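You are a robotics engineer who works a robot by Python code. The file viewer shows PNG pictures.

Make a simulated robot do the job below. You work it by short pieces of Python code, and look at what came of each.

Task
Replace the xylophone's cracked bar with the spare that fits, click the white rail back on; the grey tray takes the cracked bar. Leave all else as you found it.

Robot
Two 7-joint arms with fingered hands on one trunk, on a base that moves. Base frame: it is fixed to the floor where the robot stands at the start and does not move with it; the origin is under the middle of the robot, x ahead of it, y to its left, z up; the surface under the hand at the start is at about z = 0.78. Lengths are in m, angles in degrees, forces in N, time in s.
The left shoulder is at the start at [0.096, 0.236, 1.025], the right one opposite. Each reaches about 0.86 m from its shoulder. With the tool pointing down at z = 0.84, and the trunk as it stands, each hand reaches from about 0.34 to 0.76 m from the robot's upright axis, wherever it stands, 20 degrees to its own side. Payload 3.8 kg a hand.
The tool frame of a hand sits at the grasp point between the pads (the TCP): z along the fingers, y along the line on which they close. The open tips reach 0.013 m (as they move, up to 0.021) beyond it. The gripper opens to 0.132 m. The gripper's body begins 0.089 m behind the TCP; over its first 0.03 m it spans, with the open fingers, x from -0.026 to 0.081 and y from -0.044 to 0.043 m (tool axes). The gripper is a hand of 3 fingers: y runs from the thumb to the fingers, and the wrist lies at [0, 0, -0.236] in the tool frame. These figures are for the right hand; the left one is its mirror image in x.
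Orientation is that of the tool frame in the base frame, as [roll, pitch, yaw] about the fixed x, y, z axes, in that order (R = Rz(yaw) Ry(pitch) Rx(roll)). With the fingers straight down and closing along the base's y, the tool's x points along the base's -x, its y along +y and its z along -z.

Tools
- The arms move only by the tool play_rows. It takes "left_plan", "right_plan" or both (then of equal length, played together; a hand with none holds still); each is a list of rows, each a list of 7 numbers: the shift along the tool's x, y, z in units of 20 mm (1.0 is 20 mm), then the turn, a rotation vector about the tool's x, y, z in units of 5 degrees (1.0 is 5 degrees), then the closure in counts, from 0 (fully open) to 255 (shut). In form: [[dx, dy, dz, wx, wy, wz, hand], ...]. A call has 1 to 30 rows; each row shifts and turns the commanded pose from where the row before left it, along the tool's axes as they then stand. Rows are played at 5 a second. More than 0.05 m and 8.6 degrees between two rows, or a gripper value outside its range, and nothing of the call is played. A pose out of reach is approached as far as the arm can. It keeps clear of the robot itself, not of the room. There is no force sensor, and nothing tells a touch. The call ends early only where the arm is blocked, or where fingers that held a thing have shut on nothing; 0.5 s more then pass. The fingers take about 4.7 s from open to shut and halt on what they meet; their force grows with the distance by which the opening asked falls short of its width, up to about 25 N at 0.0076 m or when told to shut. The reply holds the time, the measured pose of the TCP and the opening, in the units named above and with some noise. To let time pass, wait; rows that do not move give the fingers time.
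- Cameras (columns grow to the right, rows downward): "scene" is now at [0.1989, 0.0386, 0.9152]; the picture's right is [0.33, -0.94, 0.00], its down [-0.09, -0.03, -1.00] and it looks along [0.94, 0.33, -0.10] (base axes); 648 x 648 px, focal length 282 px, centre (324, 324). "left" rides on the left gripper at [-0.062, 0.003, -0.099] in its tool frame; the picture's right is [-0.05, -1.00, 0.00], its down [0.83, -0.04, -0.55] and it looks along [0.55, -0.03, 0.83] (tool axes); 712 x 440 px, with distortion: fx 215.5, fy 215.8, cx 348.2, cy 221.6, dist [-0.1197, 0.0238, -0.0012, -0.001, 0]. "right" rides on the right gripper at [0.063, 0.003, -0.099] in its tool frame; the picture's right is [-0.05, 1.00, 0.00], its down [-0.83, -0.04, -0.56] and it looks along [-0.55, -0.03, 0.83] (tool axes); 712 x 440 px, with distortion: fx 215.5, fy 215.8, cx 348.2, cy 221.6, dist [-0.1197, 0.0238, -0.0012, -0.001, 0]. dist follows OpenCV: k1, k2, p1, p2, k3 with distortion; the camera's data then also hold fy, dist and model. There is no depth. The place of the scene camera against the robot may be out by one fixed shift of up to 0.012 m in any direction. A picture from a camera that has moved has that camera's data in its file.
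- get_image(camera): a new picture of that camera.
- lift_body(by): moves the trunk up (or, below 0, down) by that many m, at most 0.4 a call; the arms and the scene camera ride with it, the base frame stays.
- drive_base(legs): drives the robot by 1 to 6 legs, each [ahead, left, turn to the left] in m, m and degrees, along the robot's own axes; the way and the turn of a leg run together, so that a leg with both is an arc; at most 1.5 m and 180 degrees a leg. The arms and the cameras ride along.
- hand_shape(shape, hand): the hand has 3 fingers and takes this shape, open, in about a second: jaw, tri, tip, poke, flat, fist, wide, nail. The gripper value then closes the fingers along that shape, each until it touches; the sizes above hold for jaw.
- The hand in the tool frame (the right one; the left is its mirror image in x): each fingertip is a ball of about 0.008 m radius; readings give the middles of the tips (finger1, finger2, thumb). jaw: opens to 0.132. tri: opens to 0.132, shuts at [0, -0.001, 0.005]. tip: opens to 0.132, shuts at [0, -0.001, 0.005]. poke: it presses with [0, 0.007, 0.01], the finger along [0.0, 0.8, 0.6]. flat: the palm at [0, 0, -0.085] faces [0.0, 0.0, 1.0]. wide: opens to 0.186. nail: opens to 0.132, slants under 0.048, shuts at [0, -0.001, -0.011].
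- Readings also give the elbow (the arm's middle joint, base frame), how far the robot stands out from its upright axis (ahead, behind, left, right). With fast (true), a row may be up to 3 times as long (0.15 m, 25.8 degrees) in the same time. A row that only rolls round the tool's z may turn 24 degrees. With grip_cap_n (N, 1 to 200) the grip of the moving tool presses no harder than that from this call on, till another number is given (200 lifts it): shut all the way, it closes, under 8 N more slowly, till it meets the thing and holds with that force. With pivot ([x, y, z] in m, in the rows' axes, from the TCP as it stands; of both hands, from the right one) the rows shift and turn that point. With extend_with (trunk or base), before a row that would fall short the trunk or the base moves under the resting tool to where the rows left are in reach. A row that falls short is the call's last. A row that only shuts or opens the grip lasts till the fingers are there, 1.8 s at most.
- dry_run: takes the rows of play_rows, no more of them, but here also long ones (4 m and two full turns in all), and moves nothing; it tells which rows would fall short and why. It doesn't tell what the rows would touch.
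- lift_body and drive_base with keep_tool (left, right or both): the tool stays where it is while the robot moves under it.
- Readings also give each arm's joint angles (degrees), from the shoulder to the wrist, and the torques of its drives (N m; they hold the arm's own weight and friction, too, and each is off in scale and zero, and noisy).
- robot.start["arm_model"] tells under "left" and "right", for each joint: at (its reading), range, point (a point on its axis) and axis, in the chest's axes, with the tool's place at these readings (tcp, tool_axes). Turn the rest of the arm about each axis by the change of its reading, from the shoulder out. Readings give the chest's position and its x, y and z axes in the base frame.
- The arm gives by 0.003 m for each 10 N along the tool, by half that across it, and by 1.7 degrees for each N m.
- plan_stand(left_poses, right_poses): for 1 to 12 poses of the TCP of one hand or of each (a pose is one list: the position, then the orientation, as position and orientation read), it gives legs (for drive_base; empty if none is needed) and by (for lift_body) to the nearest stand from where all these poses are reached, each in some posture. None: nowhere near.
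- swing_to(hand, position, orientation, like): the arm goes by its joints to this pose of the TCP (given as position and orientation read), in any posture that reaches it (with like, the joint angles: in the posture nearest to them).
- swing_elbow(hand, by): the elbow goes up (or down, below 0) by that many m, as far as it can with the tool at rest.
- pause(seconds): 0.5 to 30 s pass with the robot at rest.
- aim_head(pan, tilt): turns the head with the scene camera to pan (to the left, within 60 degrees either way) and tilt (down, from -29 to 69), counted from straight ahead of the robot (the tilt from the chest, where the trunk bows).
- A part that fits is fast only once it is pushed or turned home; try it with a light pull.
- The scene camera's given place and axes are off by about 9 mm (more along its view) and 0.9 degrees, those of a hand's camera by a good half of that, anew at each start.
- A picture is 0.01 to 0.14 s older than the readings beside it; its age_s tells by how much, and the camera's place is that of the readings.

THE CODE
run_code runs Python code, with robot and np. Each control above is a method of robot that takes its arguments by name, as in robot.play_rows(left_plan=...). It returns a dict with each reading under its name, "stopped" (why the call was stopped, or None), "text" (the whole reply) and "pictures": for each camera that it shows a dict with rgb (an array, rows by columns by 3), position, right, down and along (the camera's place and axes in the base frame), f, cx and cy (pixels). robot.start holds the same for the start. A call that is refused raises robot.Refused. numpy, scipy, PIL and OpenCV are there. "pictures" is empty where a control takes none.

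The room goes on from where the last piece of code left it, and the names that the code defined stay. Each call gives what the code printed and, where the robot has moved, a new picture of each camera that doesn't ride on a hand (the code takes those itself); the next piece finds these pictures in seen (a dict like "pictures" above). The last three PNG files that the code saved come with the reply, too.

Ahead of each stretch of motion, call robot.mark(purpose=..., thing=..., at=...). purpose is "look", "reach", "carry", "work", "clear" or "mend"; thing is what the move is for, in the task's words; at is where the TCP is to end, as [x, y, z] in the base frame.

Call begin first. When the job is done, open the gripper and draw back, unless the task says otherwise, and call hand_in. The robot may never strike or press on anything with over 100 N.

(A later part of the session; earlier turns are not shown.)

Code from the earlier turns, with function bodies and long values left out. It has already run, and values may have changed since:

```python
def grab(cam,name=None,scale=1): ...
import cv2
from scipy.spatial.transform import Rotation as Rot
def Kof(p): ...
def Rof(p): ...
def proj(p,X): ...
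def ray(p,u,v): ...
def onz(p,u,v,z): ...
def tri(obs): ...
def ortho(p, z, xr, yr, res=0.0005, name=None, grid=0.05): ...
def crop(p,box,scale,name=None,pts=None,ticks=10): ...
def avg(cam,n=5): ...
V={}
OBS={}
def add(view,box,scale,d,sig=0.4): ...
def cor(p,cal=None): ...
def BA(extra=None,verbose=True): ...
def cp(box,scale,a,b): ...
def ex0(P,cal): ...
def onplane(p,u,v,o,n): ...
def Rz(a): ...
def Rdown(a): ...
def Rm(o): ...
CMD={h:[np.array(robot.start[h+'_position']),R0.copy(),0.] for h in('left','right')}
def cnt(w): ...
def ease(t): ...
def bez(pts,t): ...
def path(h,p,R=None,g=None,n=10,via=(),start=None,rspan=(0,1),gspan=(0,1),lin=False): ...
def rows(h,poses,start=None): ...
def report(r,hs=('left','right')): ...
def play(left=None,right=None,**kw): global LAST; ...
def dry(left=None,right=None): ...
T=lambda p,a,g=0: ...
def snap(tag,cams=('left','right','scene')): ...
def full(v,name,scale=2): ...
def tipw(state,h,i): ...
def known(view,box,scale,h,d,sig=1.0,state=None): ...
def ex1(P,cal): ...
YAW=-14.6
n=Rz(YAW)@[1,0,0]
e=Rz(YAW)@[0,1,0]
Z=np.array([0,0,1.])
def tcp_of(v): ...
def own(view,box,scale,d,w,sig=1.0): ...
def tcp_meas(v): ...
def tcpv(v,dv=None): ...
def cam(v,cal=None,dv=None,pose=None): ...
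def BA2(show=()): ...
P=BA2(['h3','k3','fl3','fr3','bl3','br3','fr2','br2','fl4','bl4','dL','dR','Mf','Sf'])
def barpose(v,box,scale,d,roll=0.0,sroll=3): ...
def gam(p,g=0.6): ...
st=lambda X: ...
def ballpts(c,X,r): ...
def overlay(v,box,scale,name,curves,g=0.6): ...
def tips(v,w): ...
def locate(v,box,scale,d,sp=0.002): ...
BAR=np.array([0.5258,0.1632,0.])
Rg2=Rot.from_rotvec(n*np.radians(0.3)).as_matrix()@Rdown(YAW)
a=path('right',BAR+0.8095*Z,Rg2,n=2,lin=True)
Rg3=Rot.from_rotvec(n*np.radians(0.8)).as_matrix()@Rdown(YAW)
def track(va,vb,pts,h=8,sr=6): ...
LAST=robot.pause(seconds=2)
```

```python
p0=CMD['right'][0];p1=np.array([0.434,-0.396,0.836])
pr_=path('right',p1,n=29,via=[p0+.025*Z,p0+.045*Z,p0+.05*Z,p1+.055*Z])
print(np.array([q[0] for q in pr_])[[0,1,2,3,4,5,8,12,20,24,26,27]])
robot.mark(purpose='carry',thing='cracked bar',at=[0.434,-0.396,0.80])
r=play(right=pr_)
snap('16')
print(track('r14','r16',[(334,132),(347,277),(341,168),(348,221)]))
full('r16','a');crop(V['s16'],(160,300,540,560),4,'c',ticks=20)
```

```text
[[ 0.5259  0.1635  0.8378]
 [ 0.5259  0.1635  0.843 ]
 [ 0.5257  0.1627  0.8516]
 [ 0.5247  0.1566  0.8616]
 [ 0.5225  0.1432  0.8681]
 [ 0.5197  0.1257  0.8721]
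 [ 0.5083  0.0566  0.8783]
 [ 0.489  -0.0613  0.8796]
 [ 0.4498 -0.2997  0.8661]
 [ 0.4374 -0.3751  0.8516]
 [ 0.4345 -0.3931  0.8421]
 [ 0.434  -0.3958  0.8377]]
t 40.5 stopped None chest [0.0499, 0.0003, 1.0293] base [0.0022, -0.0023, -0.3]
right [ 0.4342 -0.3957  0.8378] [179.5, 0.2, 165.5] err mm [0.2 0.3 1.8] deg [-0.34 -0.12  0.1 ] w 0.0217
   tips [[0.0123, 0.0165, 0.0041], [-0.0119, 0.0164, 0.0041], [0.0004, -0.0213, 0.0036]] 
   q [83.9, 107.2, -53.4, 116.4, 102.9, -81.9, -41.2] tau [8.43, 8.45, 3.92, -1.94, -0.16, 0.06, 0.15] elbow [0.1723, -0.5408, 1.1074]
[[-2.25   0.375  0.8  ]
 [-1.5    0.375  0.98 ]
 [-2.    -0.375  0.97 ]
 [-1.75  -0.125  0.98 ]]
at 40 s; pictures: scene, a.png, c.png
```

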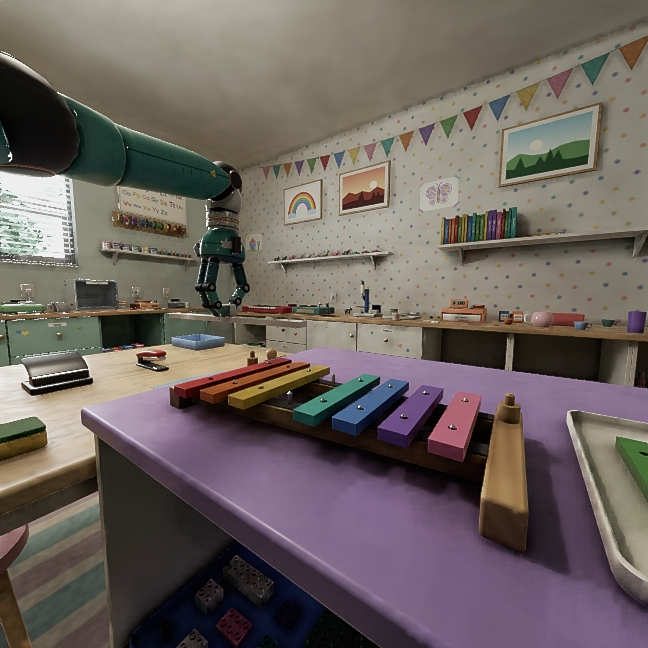

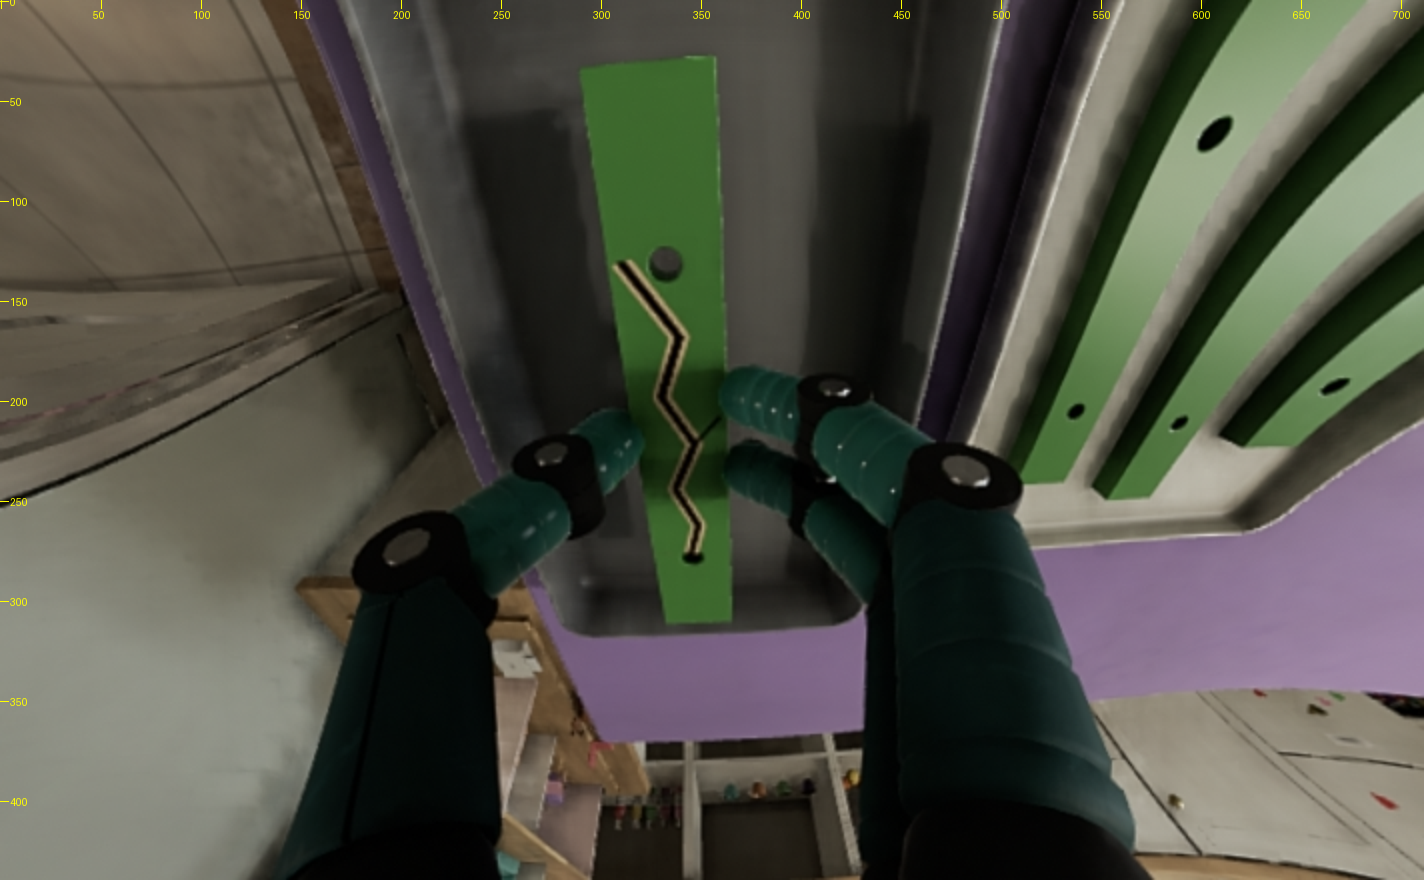

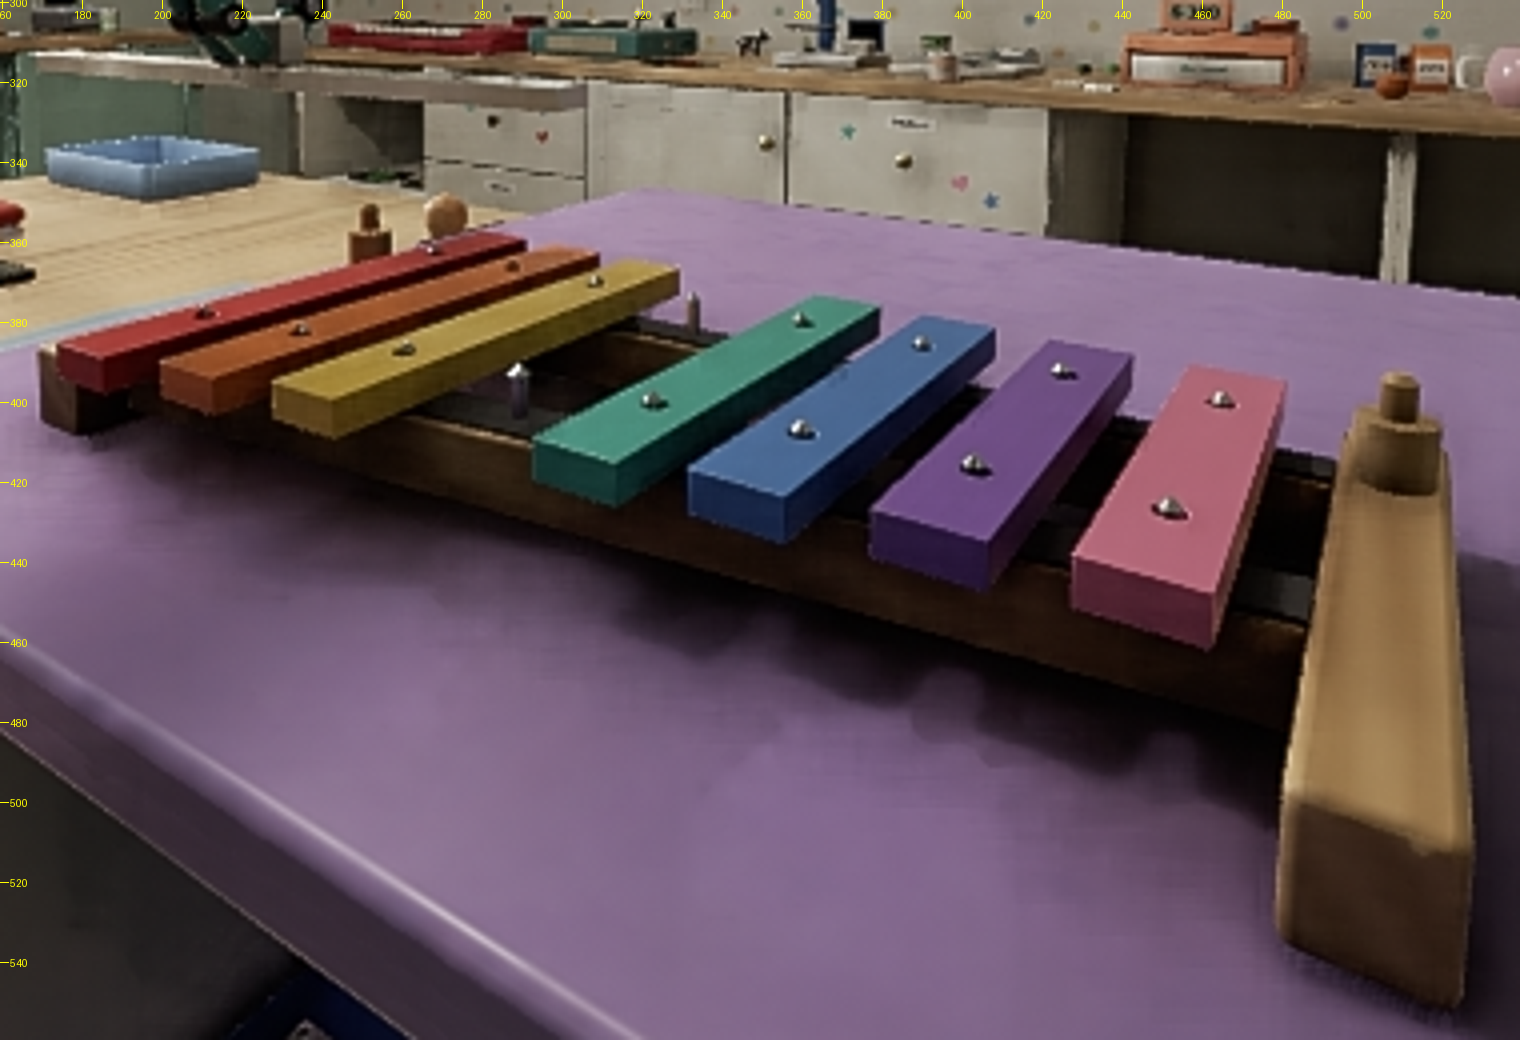

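```python
c=cam('r16')
for q in [(350,0),(545,600),(1000,0),(920,420),(700,633)]: print('rim',st(onz(c,*cp((0,0),2,*q),0.811))-st(tcpv('r16')[0]))
add('r16',(0,0),2,{'Mf':(1214,134),'Mb':(1076,411),'Lb':(1179,423),'Sb':(1335,386)},0.5)
for k in('Mf','Mb','Lb','Sb'):print(k,onz(c,*OBS['r16',k][:2],0.7962),P.get(k))
r=play(right=path('right',[0.434,-0.396,0.7965],n=7))
snap('17',('right',));print(tcpv('r17')[0])
print(track('r16','r17',[(332,132),(345,277),(339,168),(346,221)]))
full('r17','a')
```

```text
rim [-0.1022 -0.0661 -0.0267]
rim [ 0.0977 -0.0722 -0.0267]
rim [-0.0945  0.0751 -0.0267]
rim [ 0.0127  0.0772 -0.0267]
rim [ 0.1279 -0.0032 -0.0267]
Mf [ 0.4064 -0.2265  0.7962] [ 0.4065 -0.2272  0.7962]
Mb [ 0.4936 -0.2524  0.7962] None
Lb [ 0.5161 -0.2014  0.7962] [ 0.5151 -0.2025  0.7963]
Sb [ 0.517  -0.1437  0.7962] [ 0.5163 -0.1456  0.7962]
t 42.1 stopped None chest [0.0494, 0.0006, 1.0294] base [0.0022, -0.0023, -0.3]
right [ 0.4338 -0.3961  0.7969] [179.6, 0.3, 165.6] err mm [-0.2 -0.1  0.4] deg [-0.46 -0.19  0.2 ] w 0.0226
   tips [[0.0126, 0.0175, 0.0037], [-0.0121, 0.0177, 0.0048], [-0.0004, -0.02, 0.0038]] 
   q [80.0, 105.4, -55.5, 116.7, 99.1, -76.8, -40.5] tau [7.88, 7.32, 3.19, -1.68, -0.21, 0.35, 0.16] elbow [0.1798, -0.5414, 1.0949]
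[ 0.4343 -0.3967  0.7984]
[[ 1.125 -0.375  0.8  ]
 [ 1.    -0.125  0.99 ]
 [ 1.25   0.375  0.99 ]
 [ 1.125  0.375  0.98 ]]
at 42 s; pictures: scene, a.png
```

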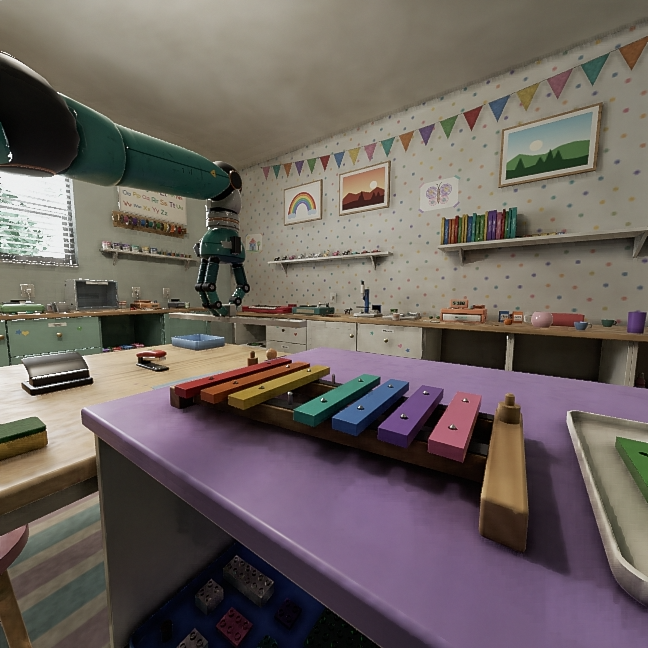

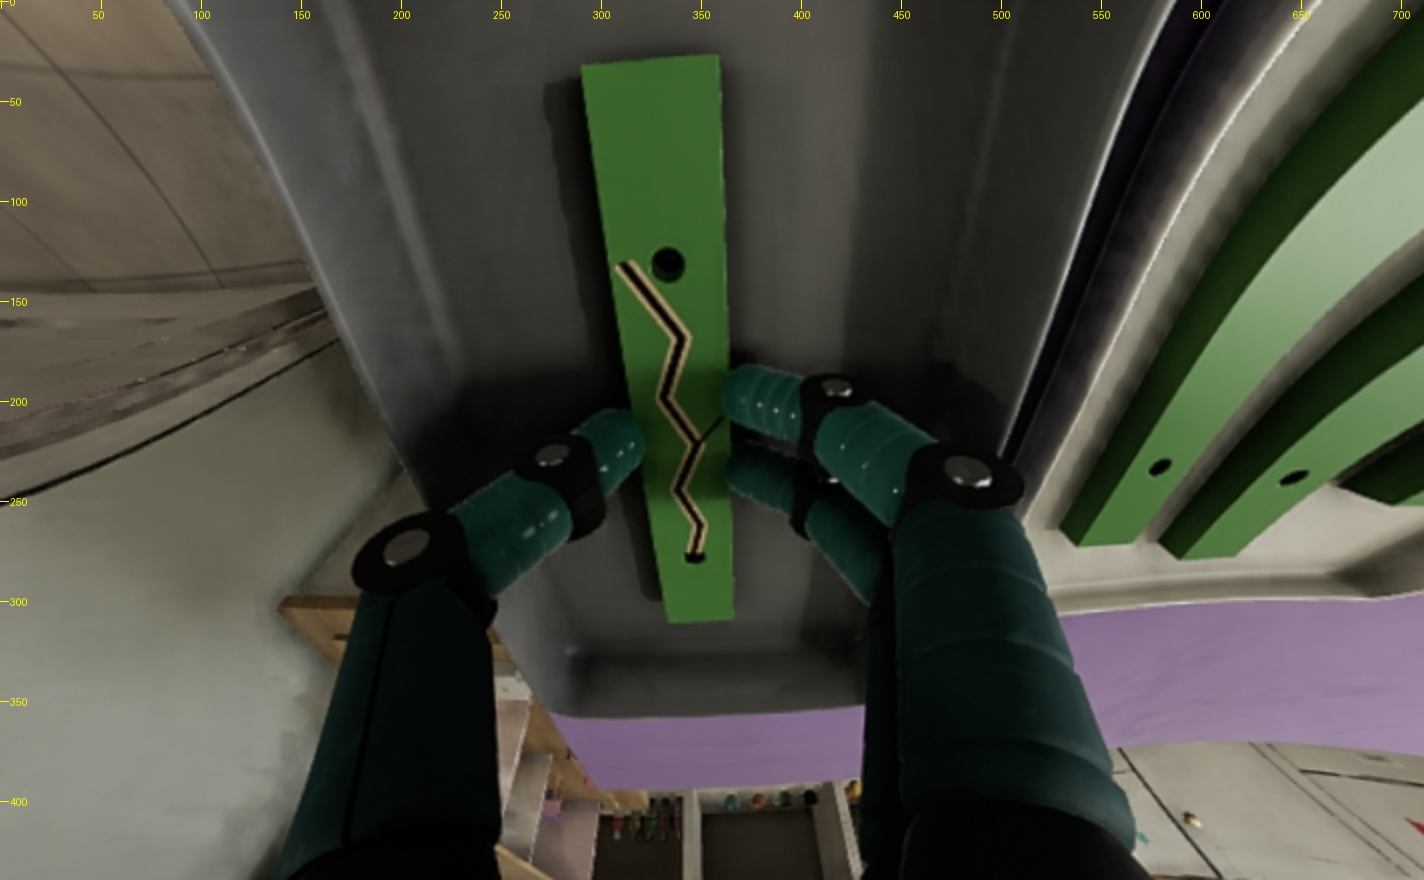

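```python
robot.mark(purpose='clear',thing='cracked bar',at=[0.434,-0.396,0.797])
p,R,g=CMD['right']
r=play(right=[[p,R,cnt(.034)]])
robot.mark(purpose='reach',thing='spare that fits',at=[0.450,-0.2397,0.798])
Rs_=Rot.from_rotvec(n*np.radians(0.8)).as_matrix()@Rdown(-16.5)
p1=np.array([0.450,-0.2397,0.826])
r=play(right=path('right',p1,Rs_,n=13,via=[p+.04*Z,p+.065*Z,p1+.035*Z],rspan=(.2,.9)))
snap('18',('right',));print(tcpv('r18')[0])
full('r18','a');crop(V['r18'],(200,0,500,330),4,'b')
```

```text
t 43.4 stopped None chest [0.0497, 0.0006, 1.0293] base [0.0022, -0.0023, -0.3]
right [ 0.4353 -0.3963  0.799 ] [179.2, 0.2, 165.6] err mm [ 1.3 -0.3  2.5] deg [-0.05 -0.19  0.2 ] w 0.0337
   tips [[0.0126, 0.0239, 0.0041], [-0.0117, 0.0227, 0.005], [0.0, -0.0258, 0.0036]] 
   q [80.0, 105.3, -55.5, 116.5, 99.4, -76.7, -40.7] tau [7.18, 8.65, 2.67, -1.85, -0.31, -0.28, 0.16] elbow [0.1798, -0.5414, 1.0949]
t 46.4 stopped None chest [0.0501, -0.0, 1.0269] base [0.0022, -0.0023, -0.3]
right [ 0.4482 -0.24    0.825 ] [179.4, 0.2, 163.5] err mm [-1.8 -0.3 -1. ] deg [-0.26 -0.16 -0.  ] w 0.033
   tips [[0.0124, 0.0258, 0.0058], [-0.0127, 0.0249, 0.0059], [0.0003, -0.026, 0.0041]] 
   q [96.3, 82.1, -55.8, 122.0, 95.2, -92.1, -9.7] tau [11.71, 6.09, 3.97, -1.35, -0.17, 0.05, 0.17] elbow [0.2916, -0.4935, 1.043]
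[ 0.4488 -0.2401  0.8256]
at 46 s; pictures: scene, a.png, b.png
```

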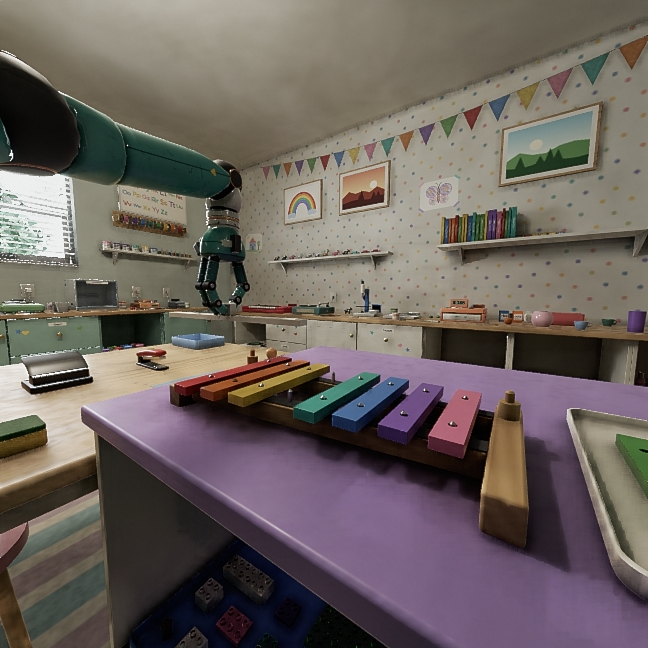

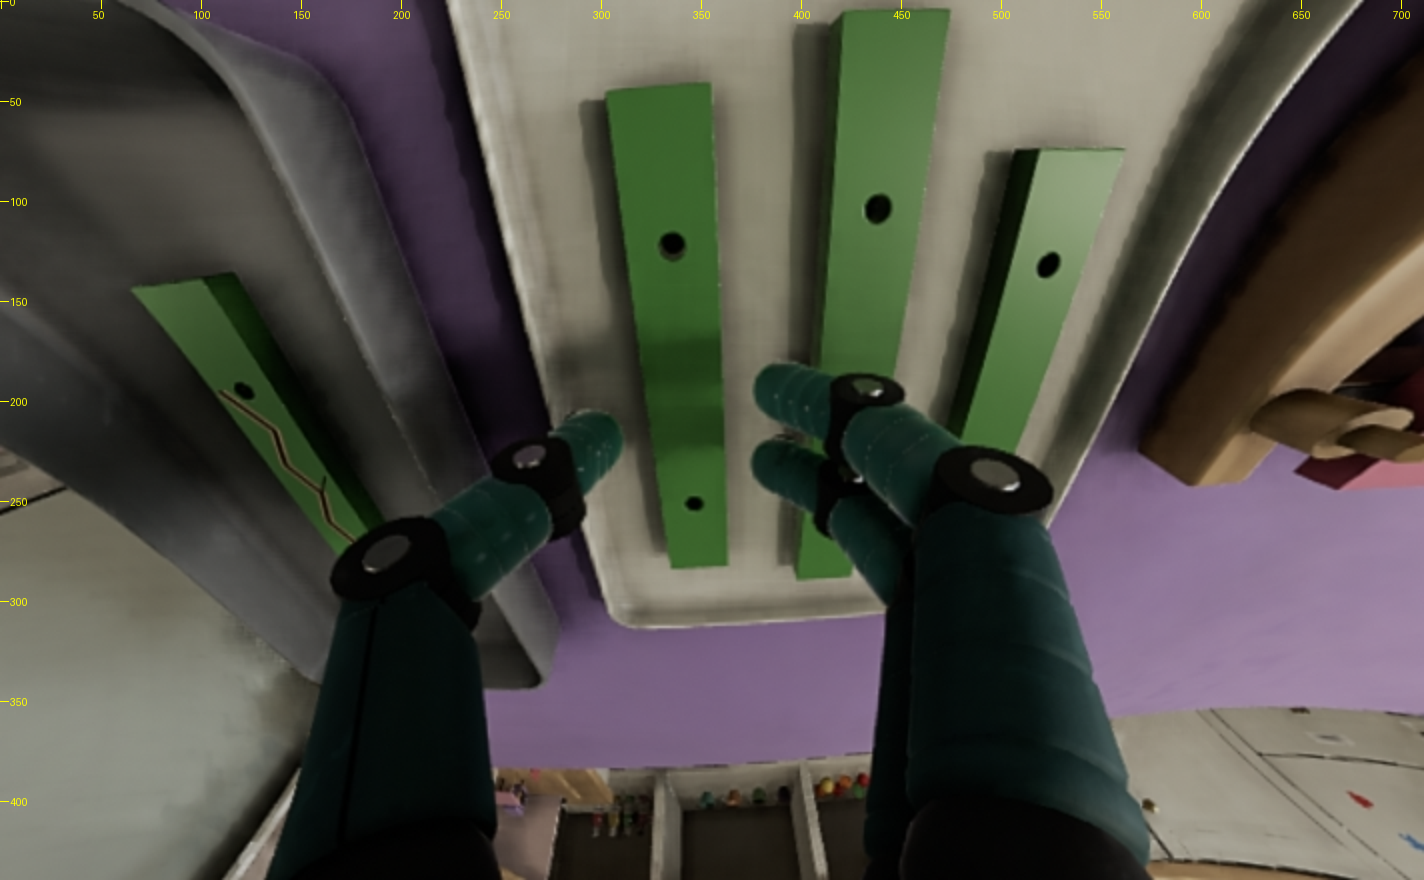

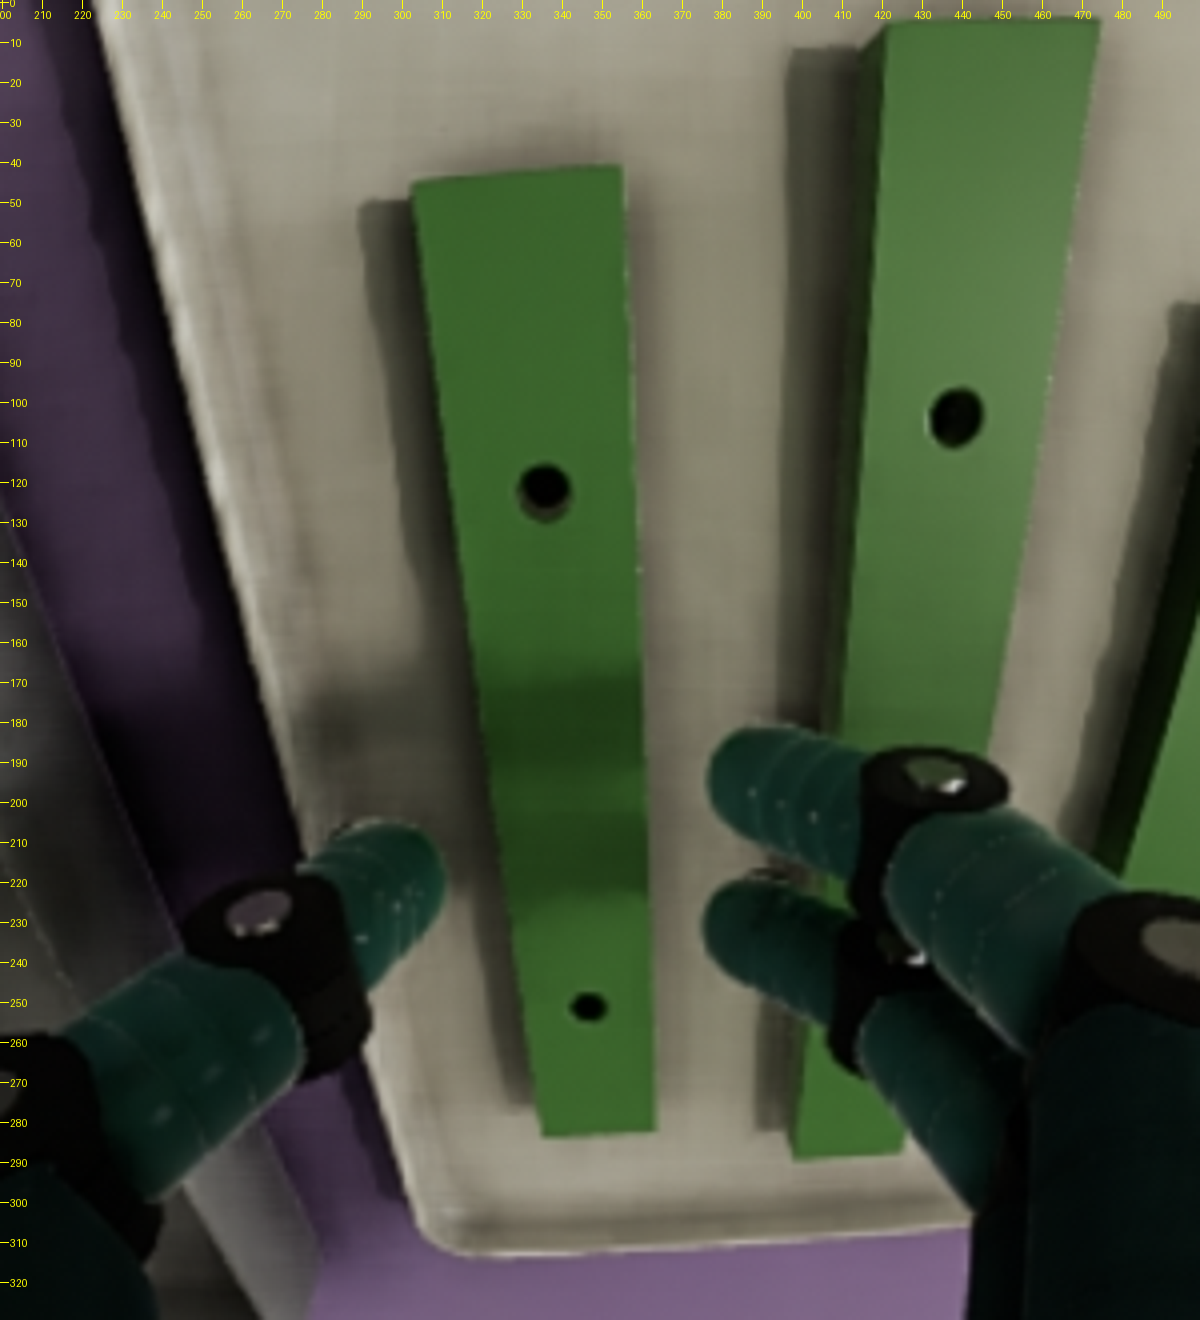

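```python
bt,bR=barpose('r18',(200,0),4,{'h3':(545,492),'k3':(589,1007),'fr3':(410,184),'fl3':(623,163),'br3':(542,1138),'bl3':(657,1130)},roll=.5)
tp,R=tcpv('r18');cb=tp+R@bt;print(cb,np.degrees(np.arctan2(*(-(R@bR)[:,0])[1::-1])))
tgt=np.r_[CMD['right'][0][:2]+(cb-tp)[:2],0.7945];print(tgt)
r=play(right=path('right',tgt,g=cnt(.030),n=7,gspan=(0,.5)))
snap('19',('right',));print(tcpv('r19')[0])
p,R,g=CMD['right']
r=play(right=[[p,R,255]],grip_cap_n=12)
snap('20',('right',));print(tcpv('r20')[0])
crop(V['r19'],(200,0,500,330),4,'a');crop(V['r20'],(200,0,500,330),4,'b')
```

```text
r18 bar in tool mm [-0.85 -1.37 30.39] deg [ 0.98 -0.12 -0.18] res 1.63
[ 0.4494 -0.2414  0.7952] -16.358863961348725
[ 0.4506 -0.241   0.7945]
t 48.1 stopped None chest [0.05, 0.0, 1.0284] base [0.0022, -0.0023, -0.3]
right [ 0.4496 -0.242   0.7976] [179.6, 0.3, 163.4] err mm [-1.  -1.   3.1] deg [-0.48 -0.2  -0.1 ] w 0.0302
   tips [[0.012, 0.0224, 0.0041], [-0.0114, 0.024, 0.0047], [-0.0006, -0.0239, 0.0044]] 
   q [94.3, 81.5, -58.6, 121.9, 91.8, -88.8, -10.0] tau [9.33, 4.66, 1.63, -1.89, -0.56, 0.4, 0.09] elbow [0.2876, -0.4953, 1.0384]
[ 0.4501 -0.2415  0.7984]
t 49.3 stopped None chest [0.0503, -0.0002, 1.0282] base [0.0022, -0.0023, -0.3]
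right [ 0.4497 -0.2412  0.7965] [179.7, 0.4, 163.5] err mm [-0.9 -0.2  2. ] deg [-0.6  -0.27 -0.  ] w 0.0229
   tips [[0.0113, 0.017, 0.0053], [-0.0117, 0.0168, 0.0051], [0.0001, -0.0201, 0.0037]] 
   q [94.3, 81.5, -58.7, 121.8, 91.7, -88.9, -10.0] tau [8.72, 5.01, 2.07, -1.16, -0.14, 0.71, 0.12] elbow [0.2865, -0.4946, 1.0372]
[ 0.4511 -0.2414  0.797 ]
at 49 s; pictures: scene, a.png, b.png
```

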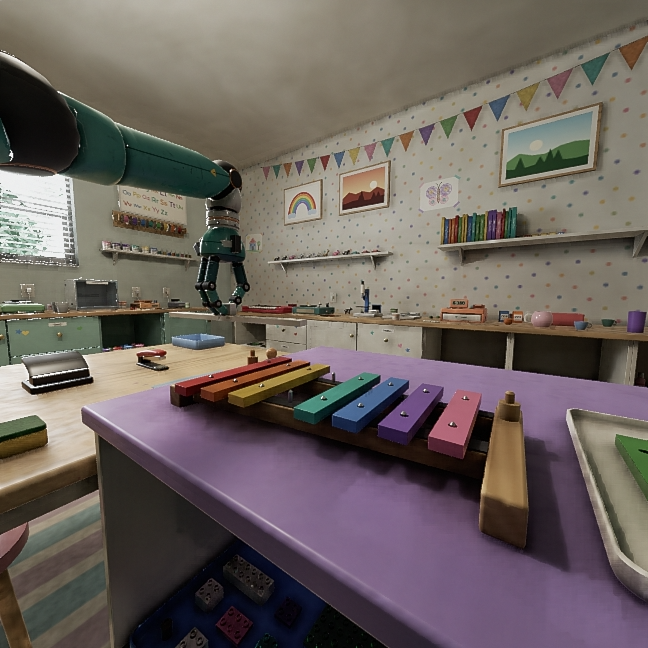

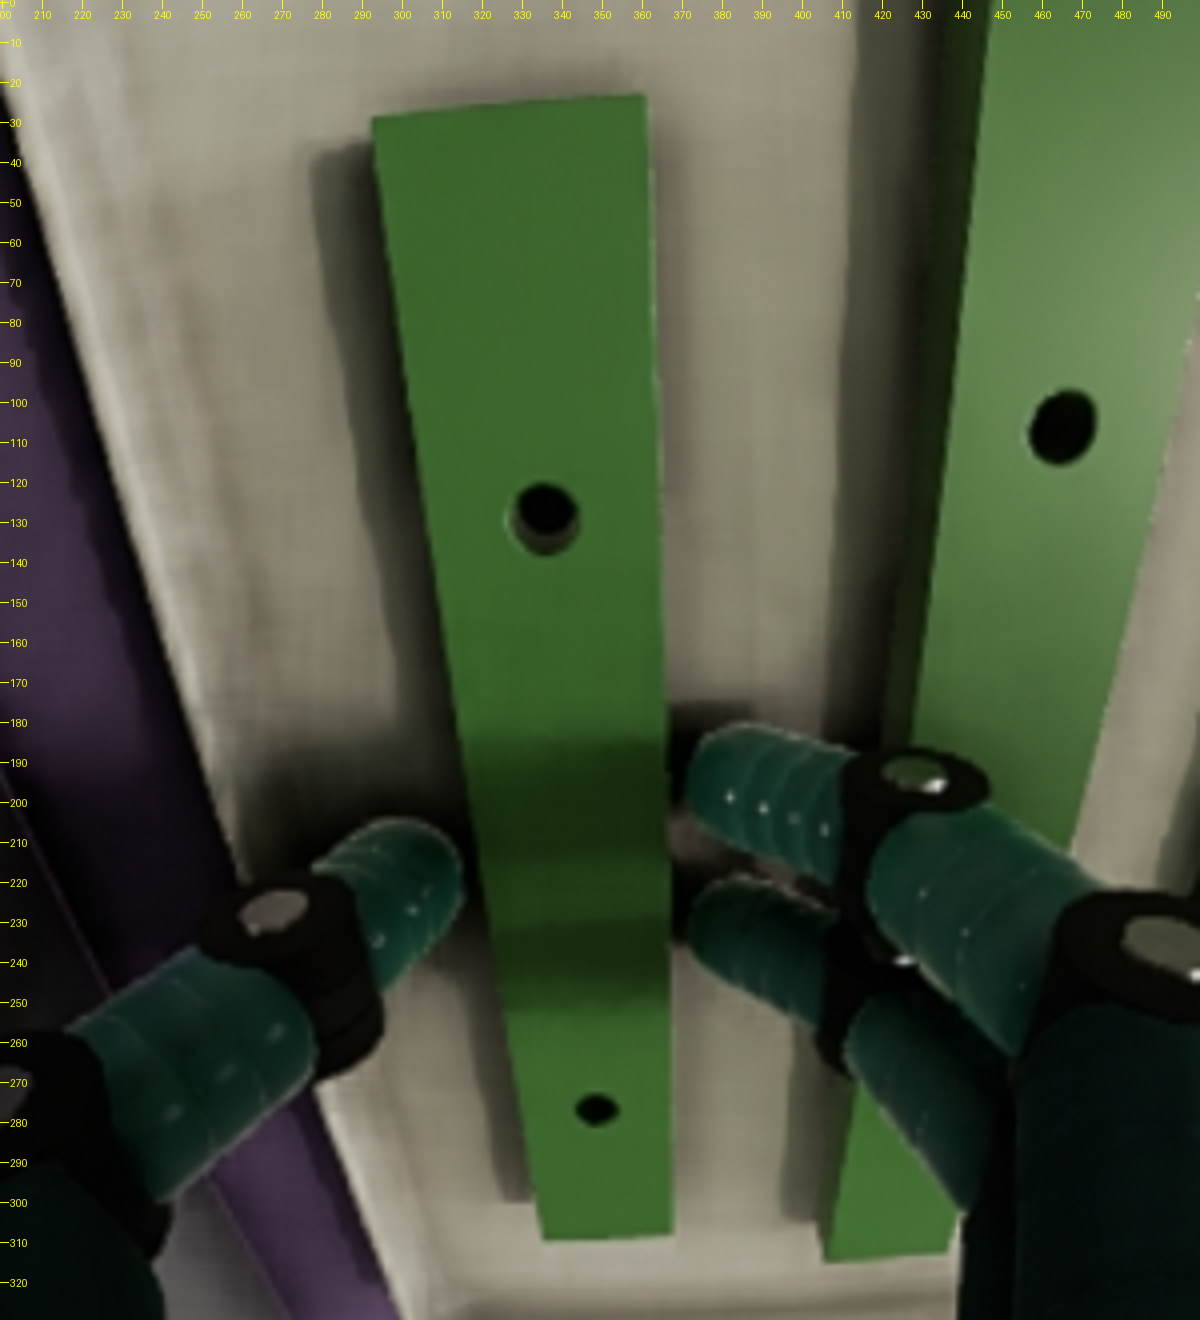

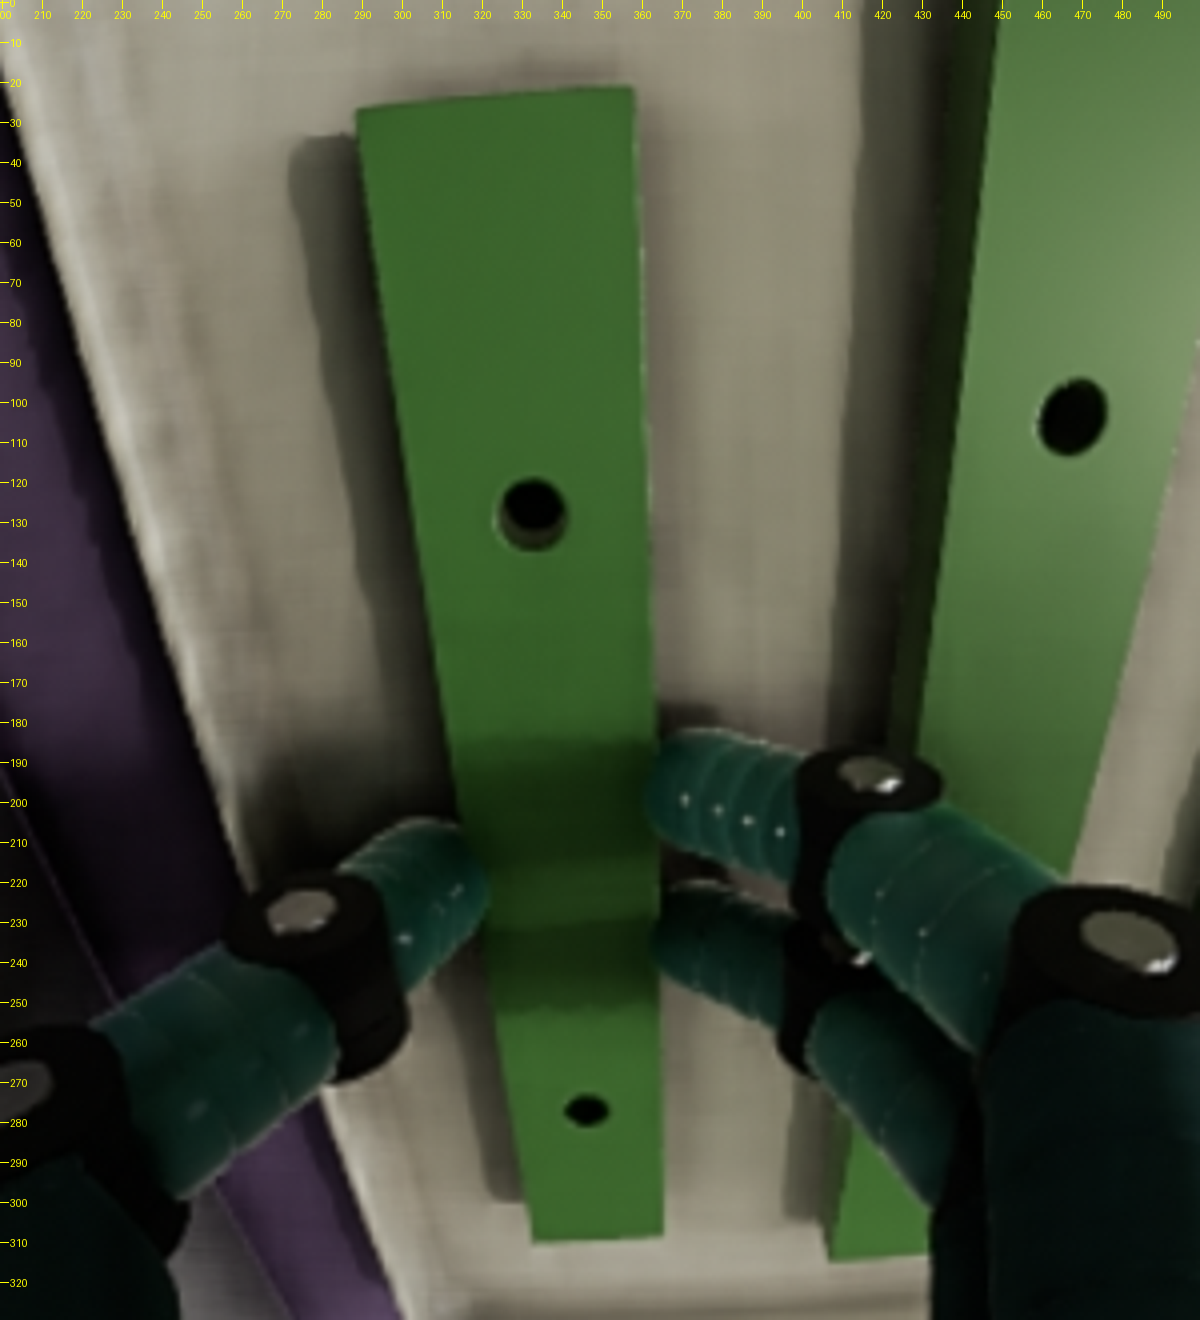

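```python
bt,bR=barpose('r20',(200,0),4,{'h3':(533,515),'k3':(587,1110),'fr3':(355,109),'fl3':(634,86),'br3':(532,1244),'bl3':(665,1236)},roll=.3)
assert bt[2]<0.0033
p0=CMD['right'][0];p1=BAR+0.001*e+0.0008*n+0.843*Z
Rp=Rot.from_rotvec(n*np.radians(0.6)).as_matrix()@Rdown(YAW)
pr_=path('right',p1,Rp,n=27,via=[p0+.04*Z,p0+.09*Z,p0+.11*Z,p1+.04*Z],rspan=(.2,.8))
print(np.array([q[0] for q in pr_])[[0,1,2,3,4,5,6,8,10,12,14,20,23,25]])
robot.mark(purpose='carry',thing='spare that fits',at=[0.526,0.164,0.825])
r=play(right=pr_)
snap('21');print(tcpv('r21')[0])
full('r21','a');crop(V['r21'],(200,0,500,330),4,'b');crop(gam(V['s21']),(240,300,400,430),9,'c')
```

```text
r20 bar in tool mm [ 0.99 -1.41  2.91] deg [ 1.36 -0.12  0.03] res 1.41
[[ 0.4506 -0.241   0.7961]
 [ 0.4506 -0.241   0.8009]
 [ 0.4506 -0.2409  0.8088]
 [ 0.4506 -0.2406  0.8198]
 [ 0.451  -0.2388  0.8335]
 [ 0.4521 -0.2326  0.8486]
 [ 0.4547 -0.2192  0.8617]
 [ 0.4623 -0.1785  0.8763]
 [ 0.4716 -0.129   0.8821]
 [ 0.4817 -0.0757  0.8832]
 [ 0.4919 -0.0216  0.8812]
 [ 0.5177  0.1157  0.8646]
 [ 0.525   0.1544  0.8527]
 [ 0.5268  0.1637  0.8446]]
t 55.0 stopped None chest [0.0518, -0.0001, 1.0283] base [0.0022, -0.0023, -0.3]
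right [0.5274 0.1647 0.843 ] [179.3, 0.1, 165.4] err mm [0.6 0.7 0. ] deg [ 0.07 -0.12  0.  ] w 0.0222
   tips [[0.0113, 0.017, 0.0053], [-0.0117, 0.0168, 0.0051], [0.0001, -0.0201, 0.0037]] 
   q [125.4, 8.7, -67.4, 51.7, 86.2, -96.0, -5.8] tau [18.06, 5.58, 3.02, -0.86, -0.2, 0.08, 0.17] elbow [0.3953, -0.1057, 1.0477]
[0.5271 0.1636 0.8426]
at 55 s; pictures: scene, a.png, b.png, c.png
```

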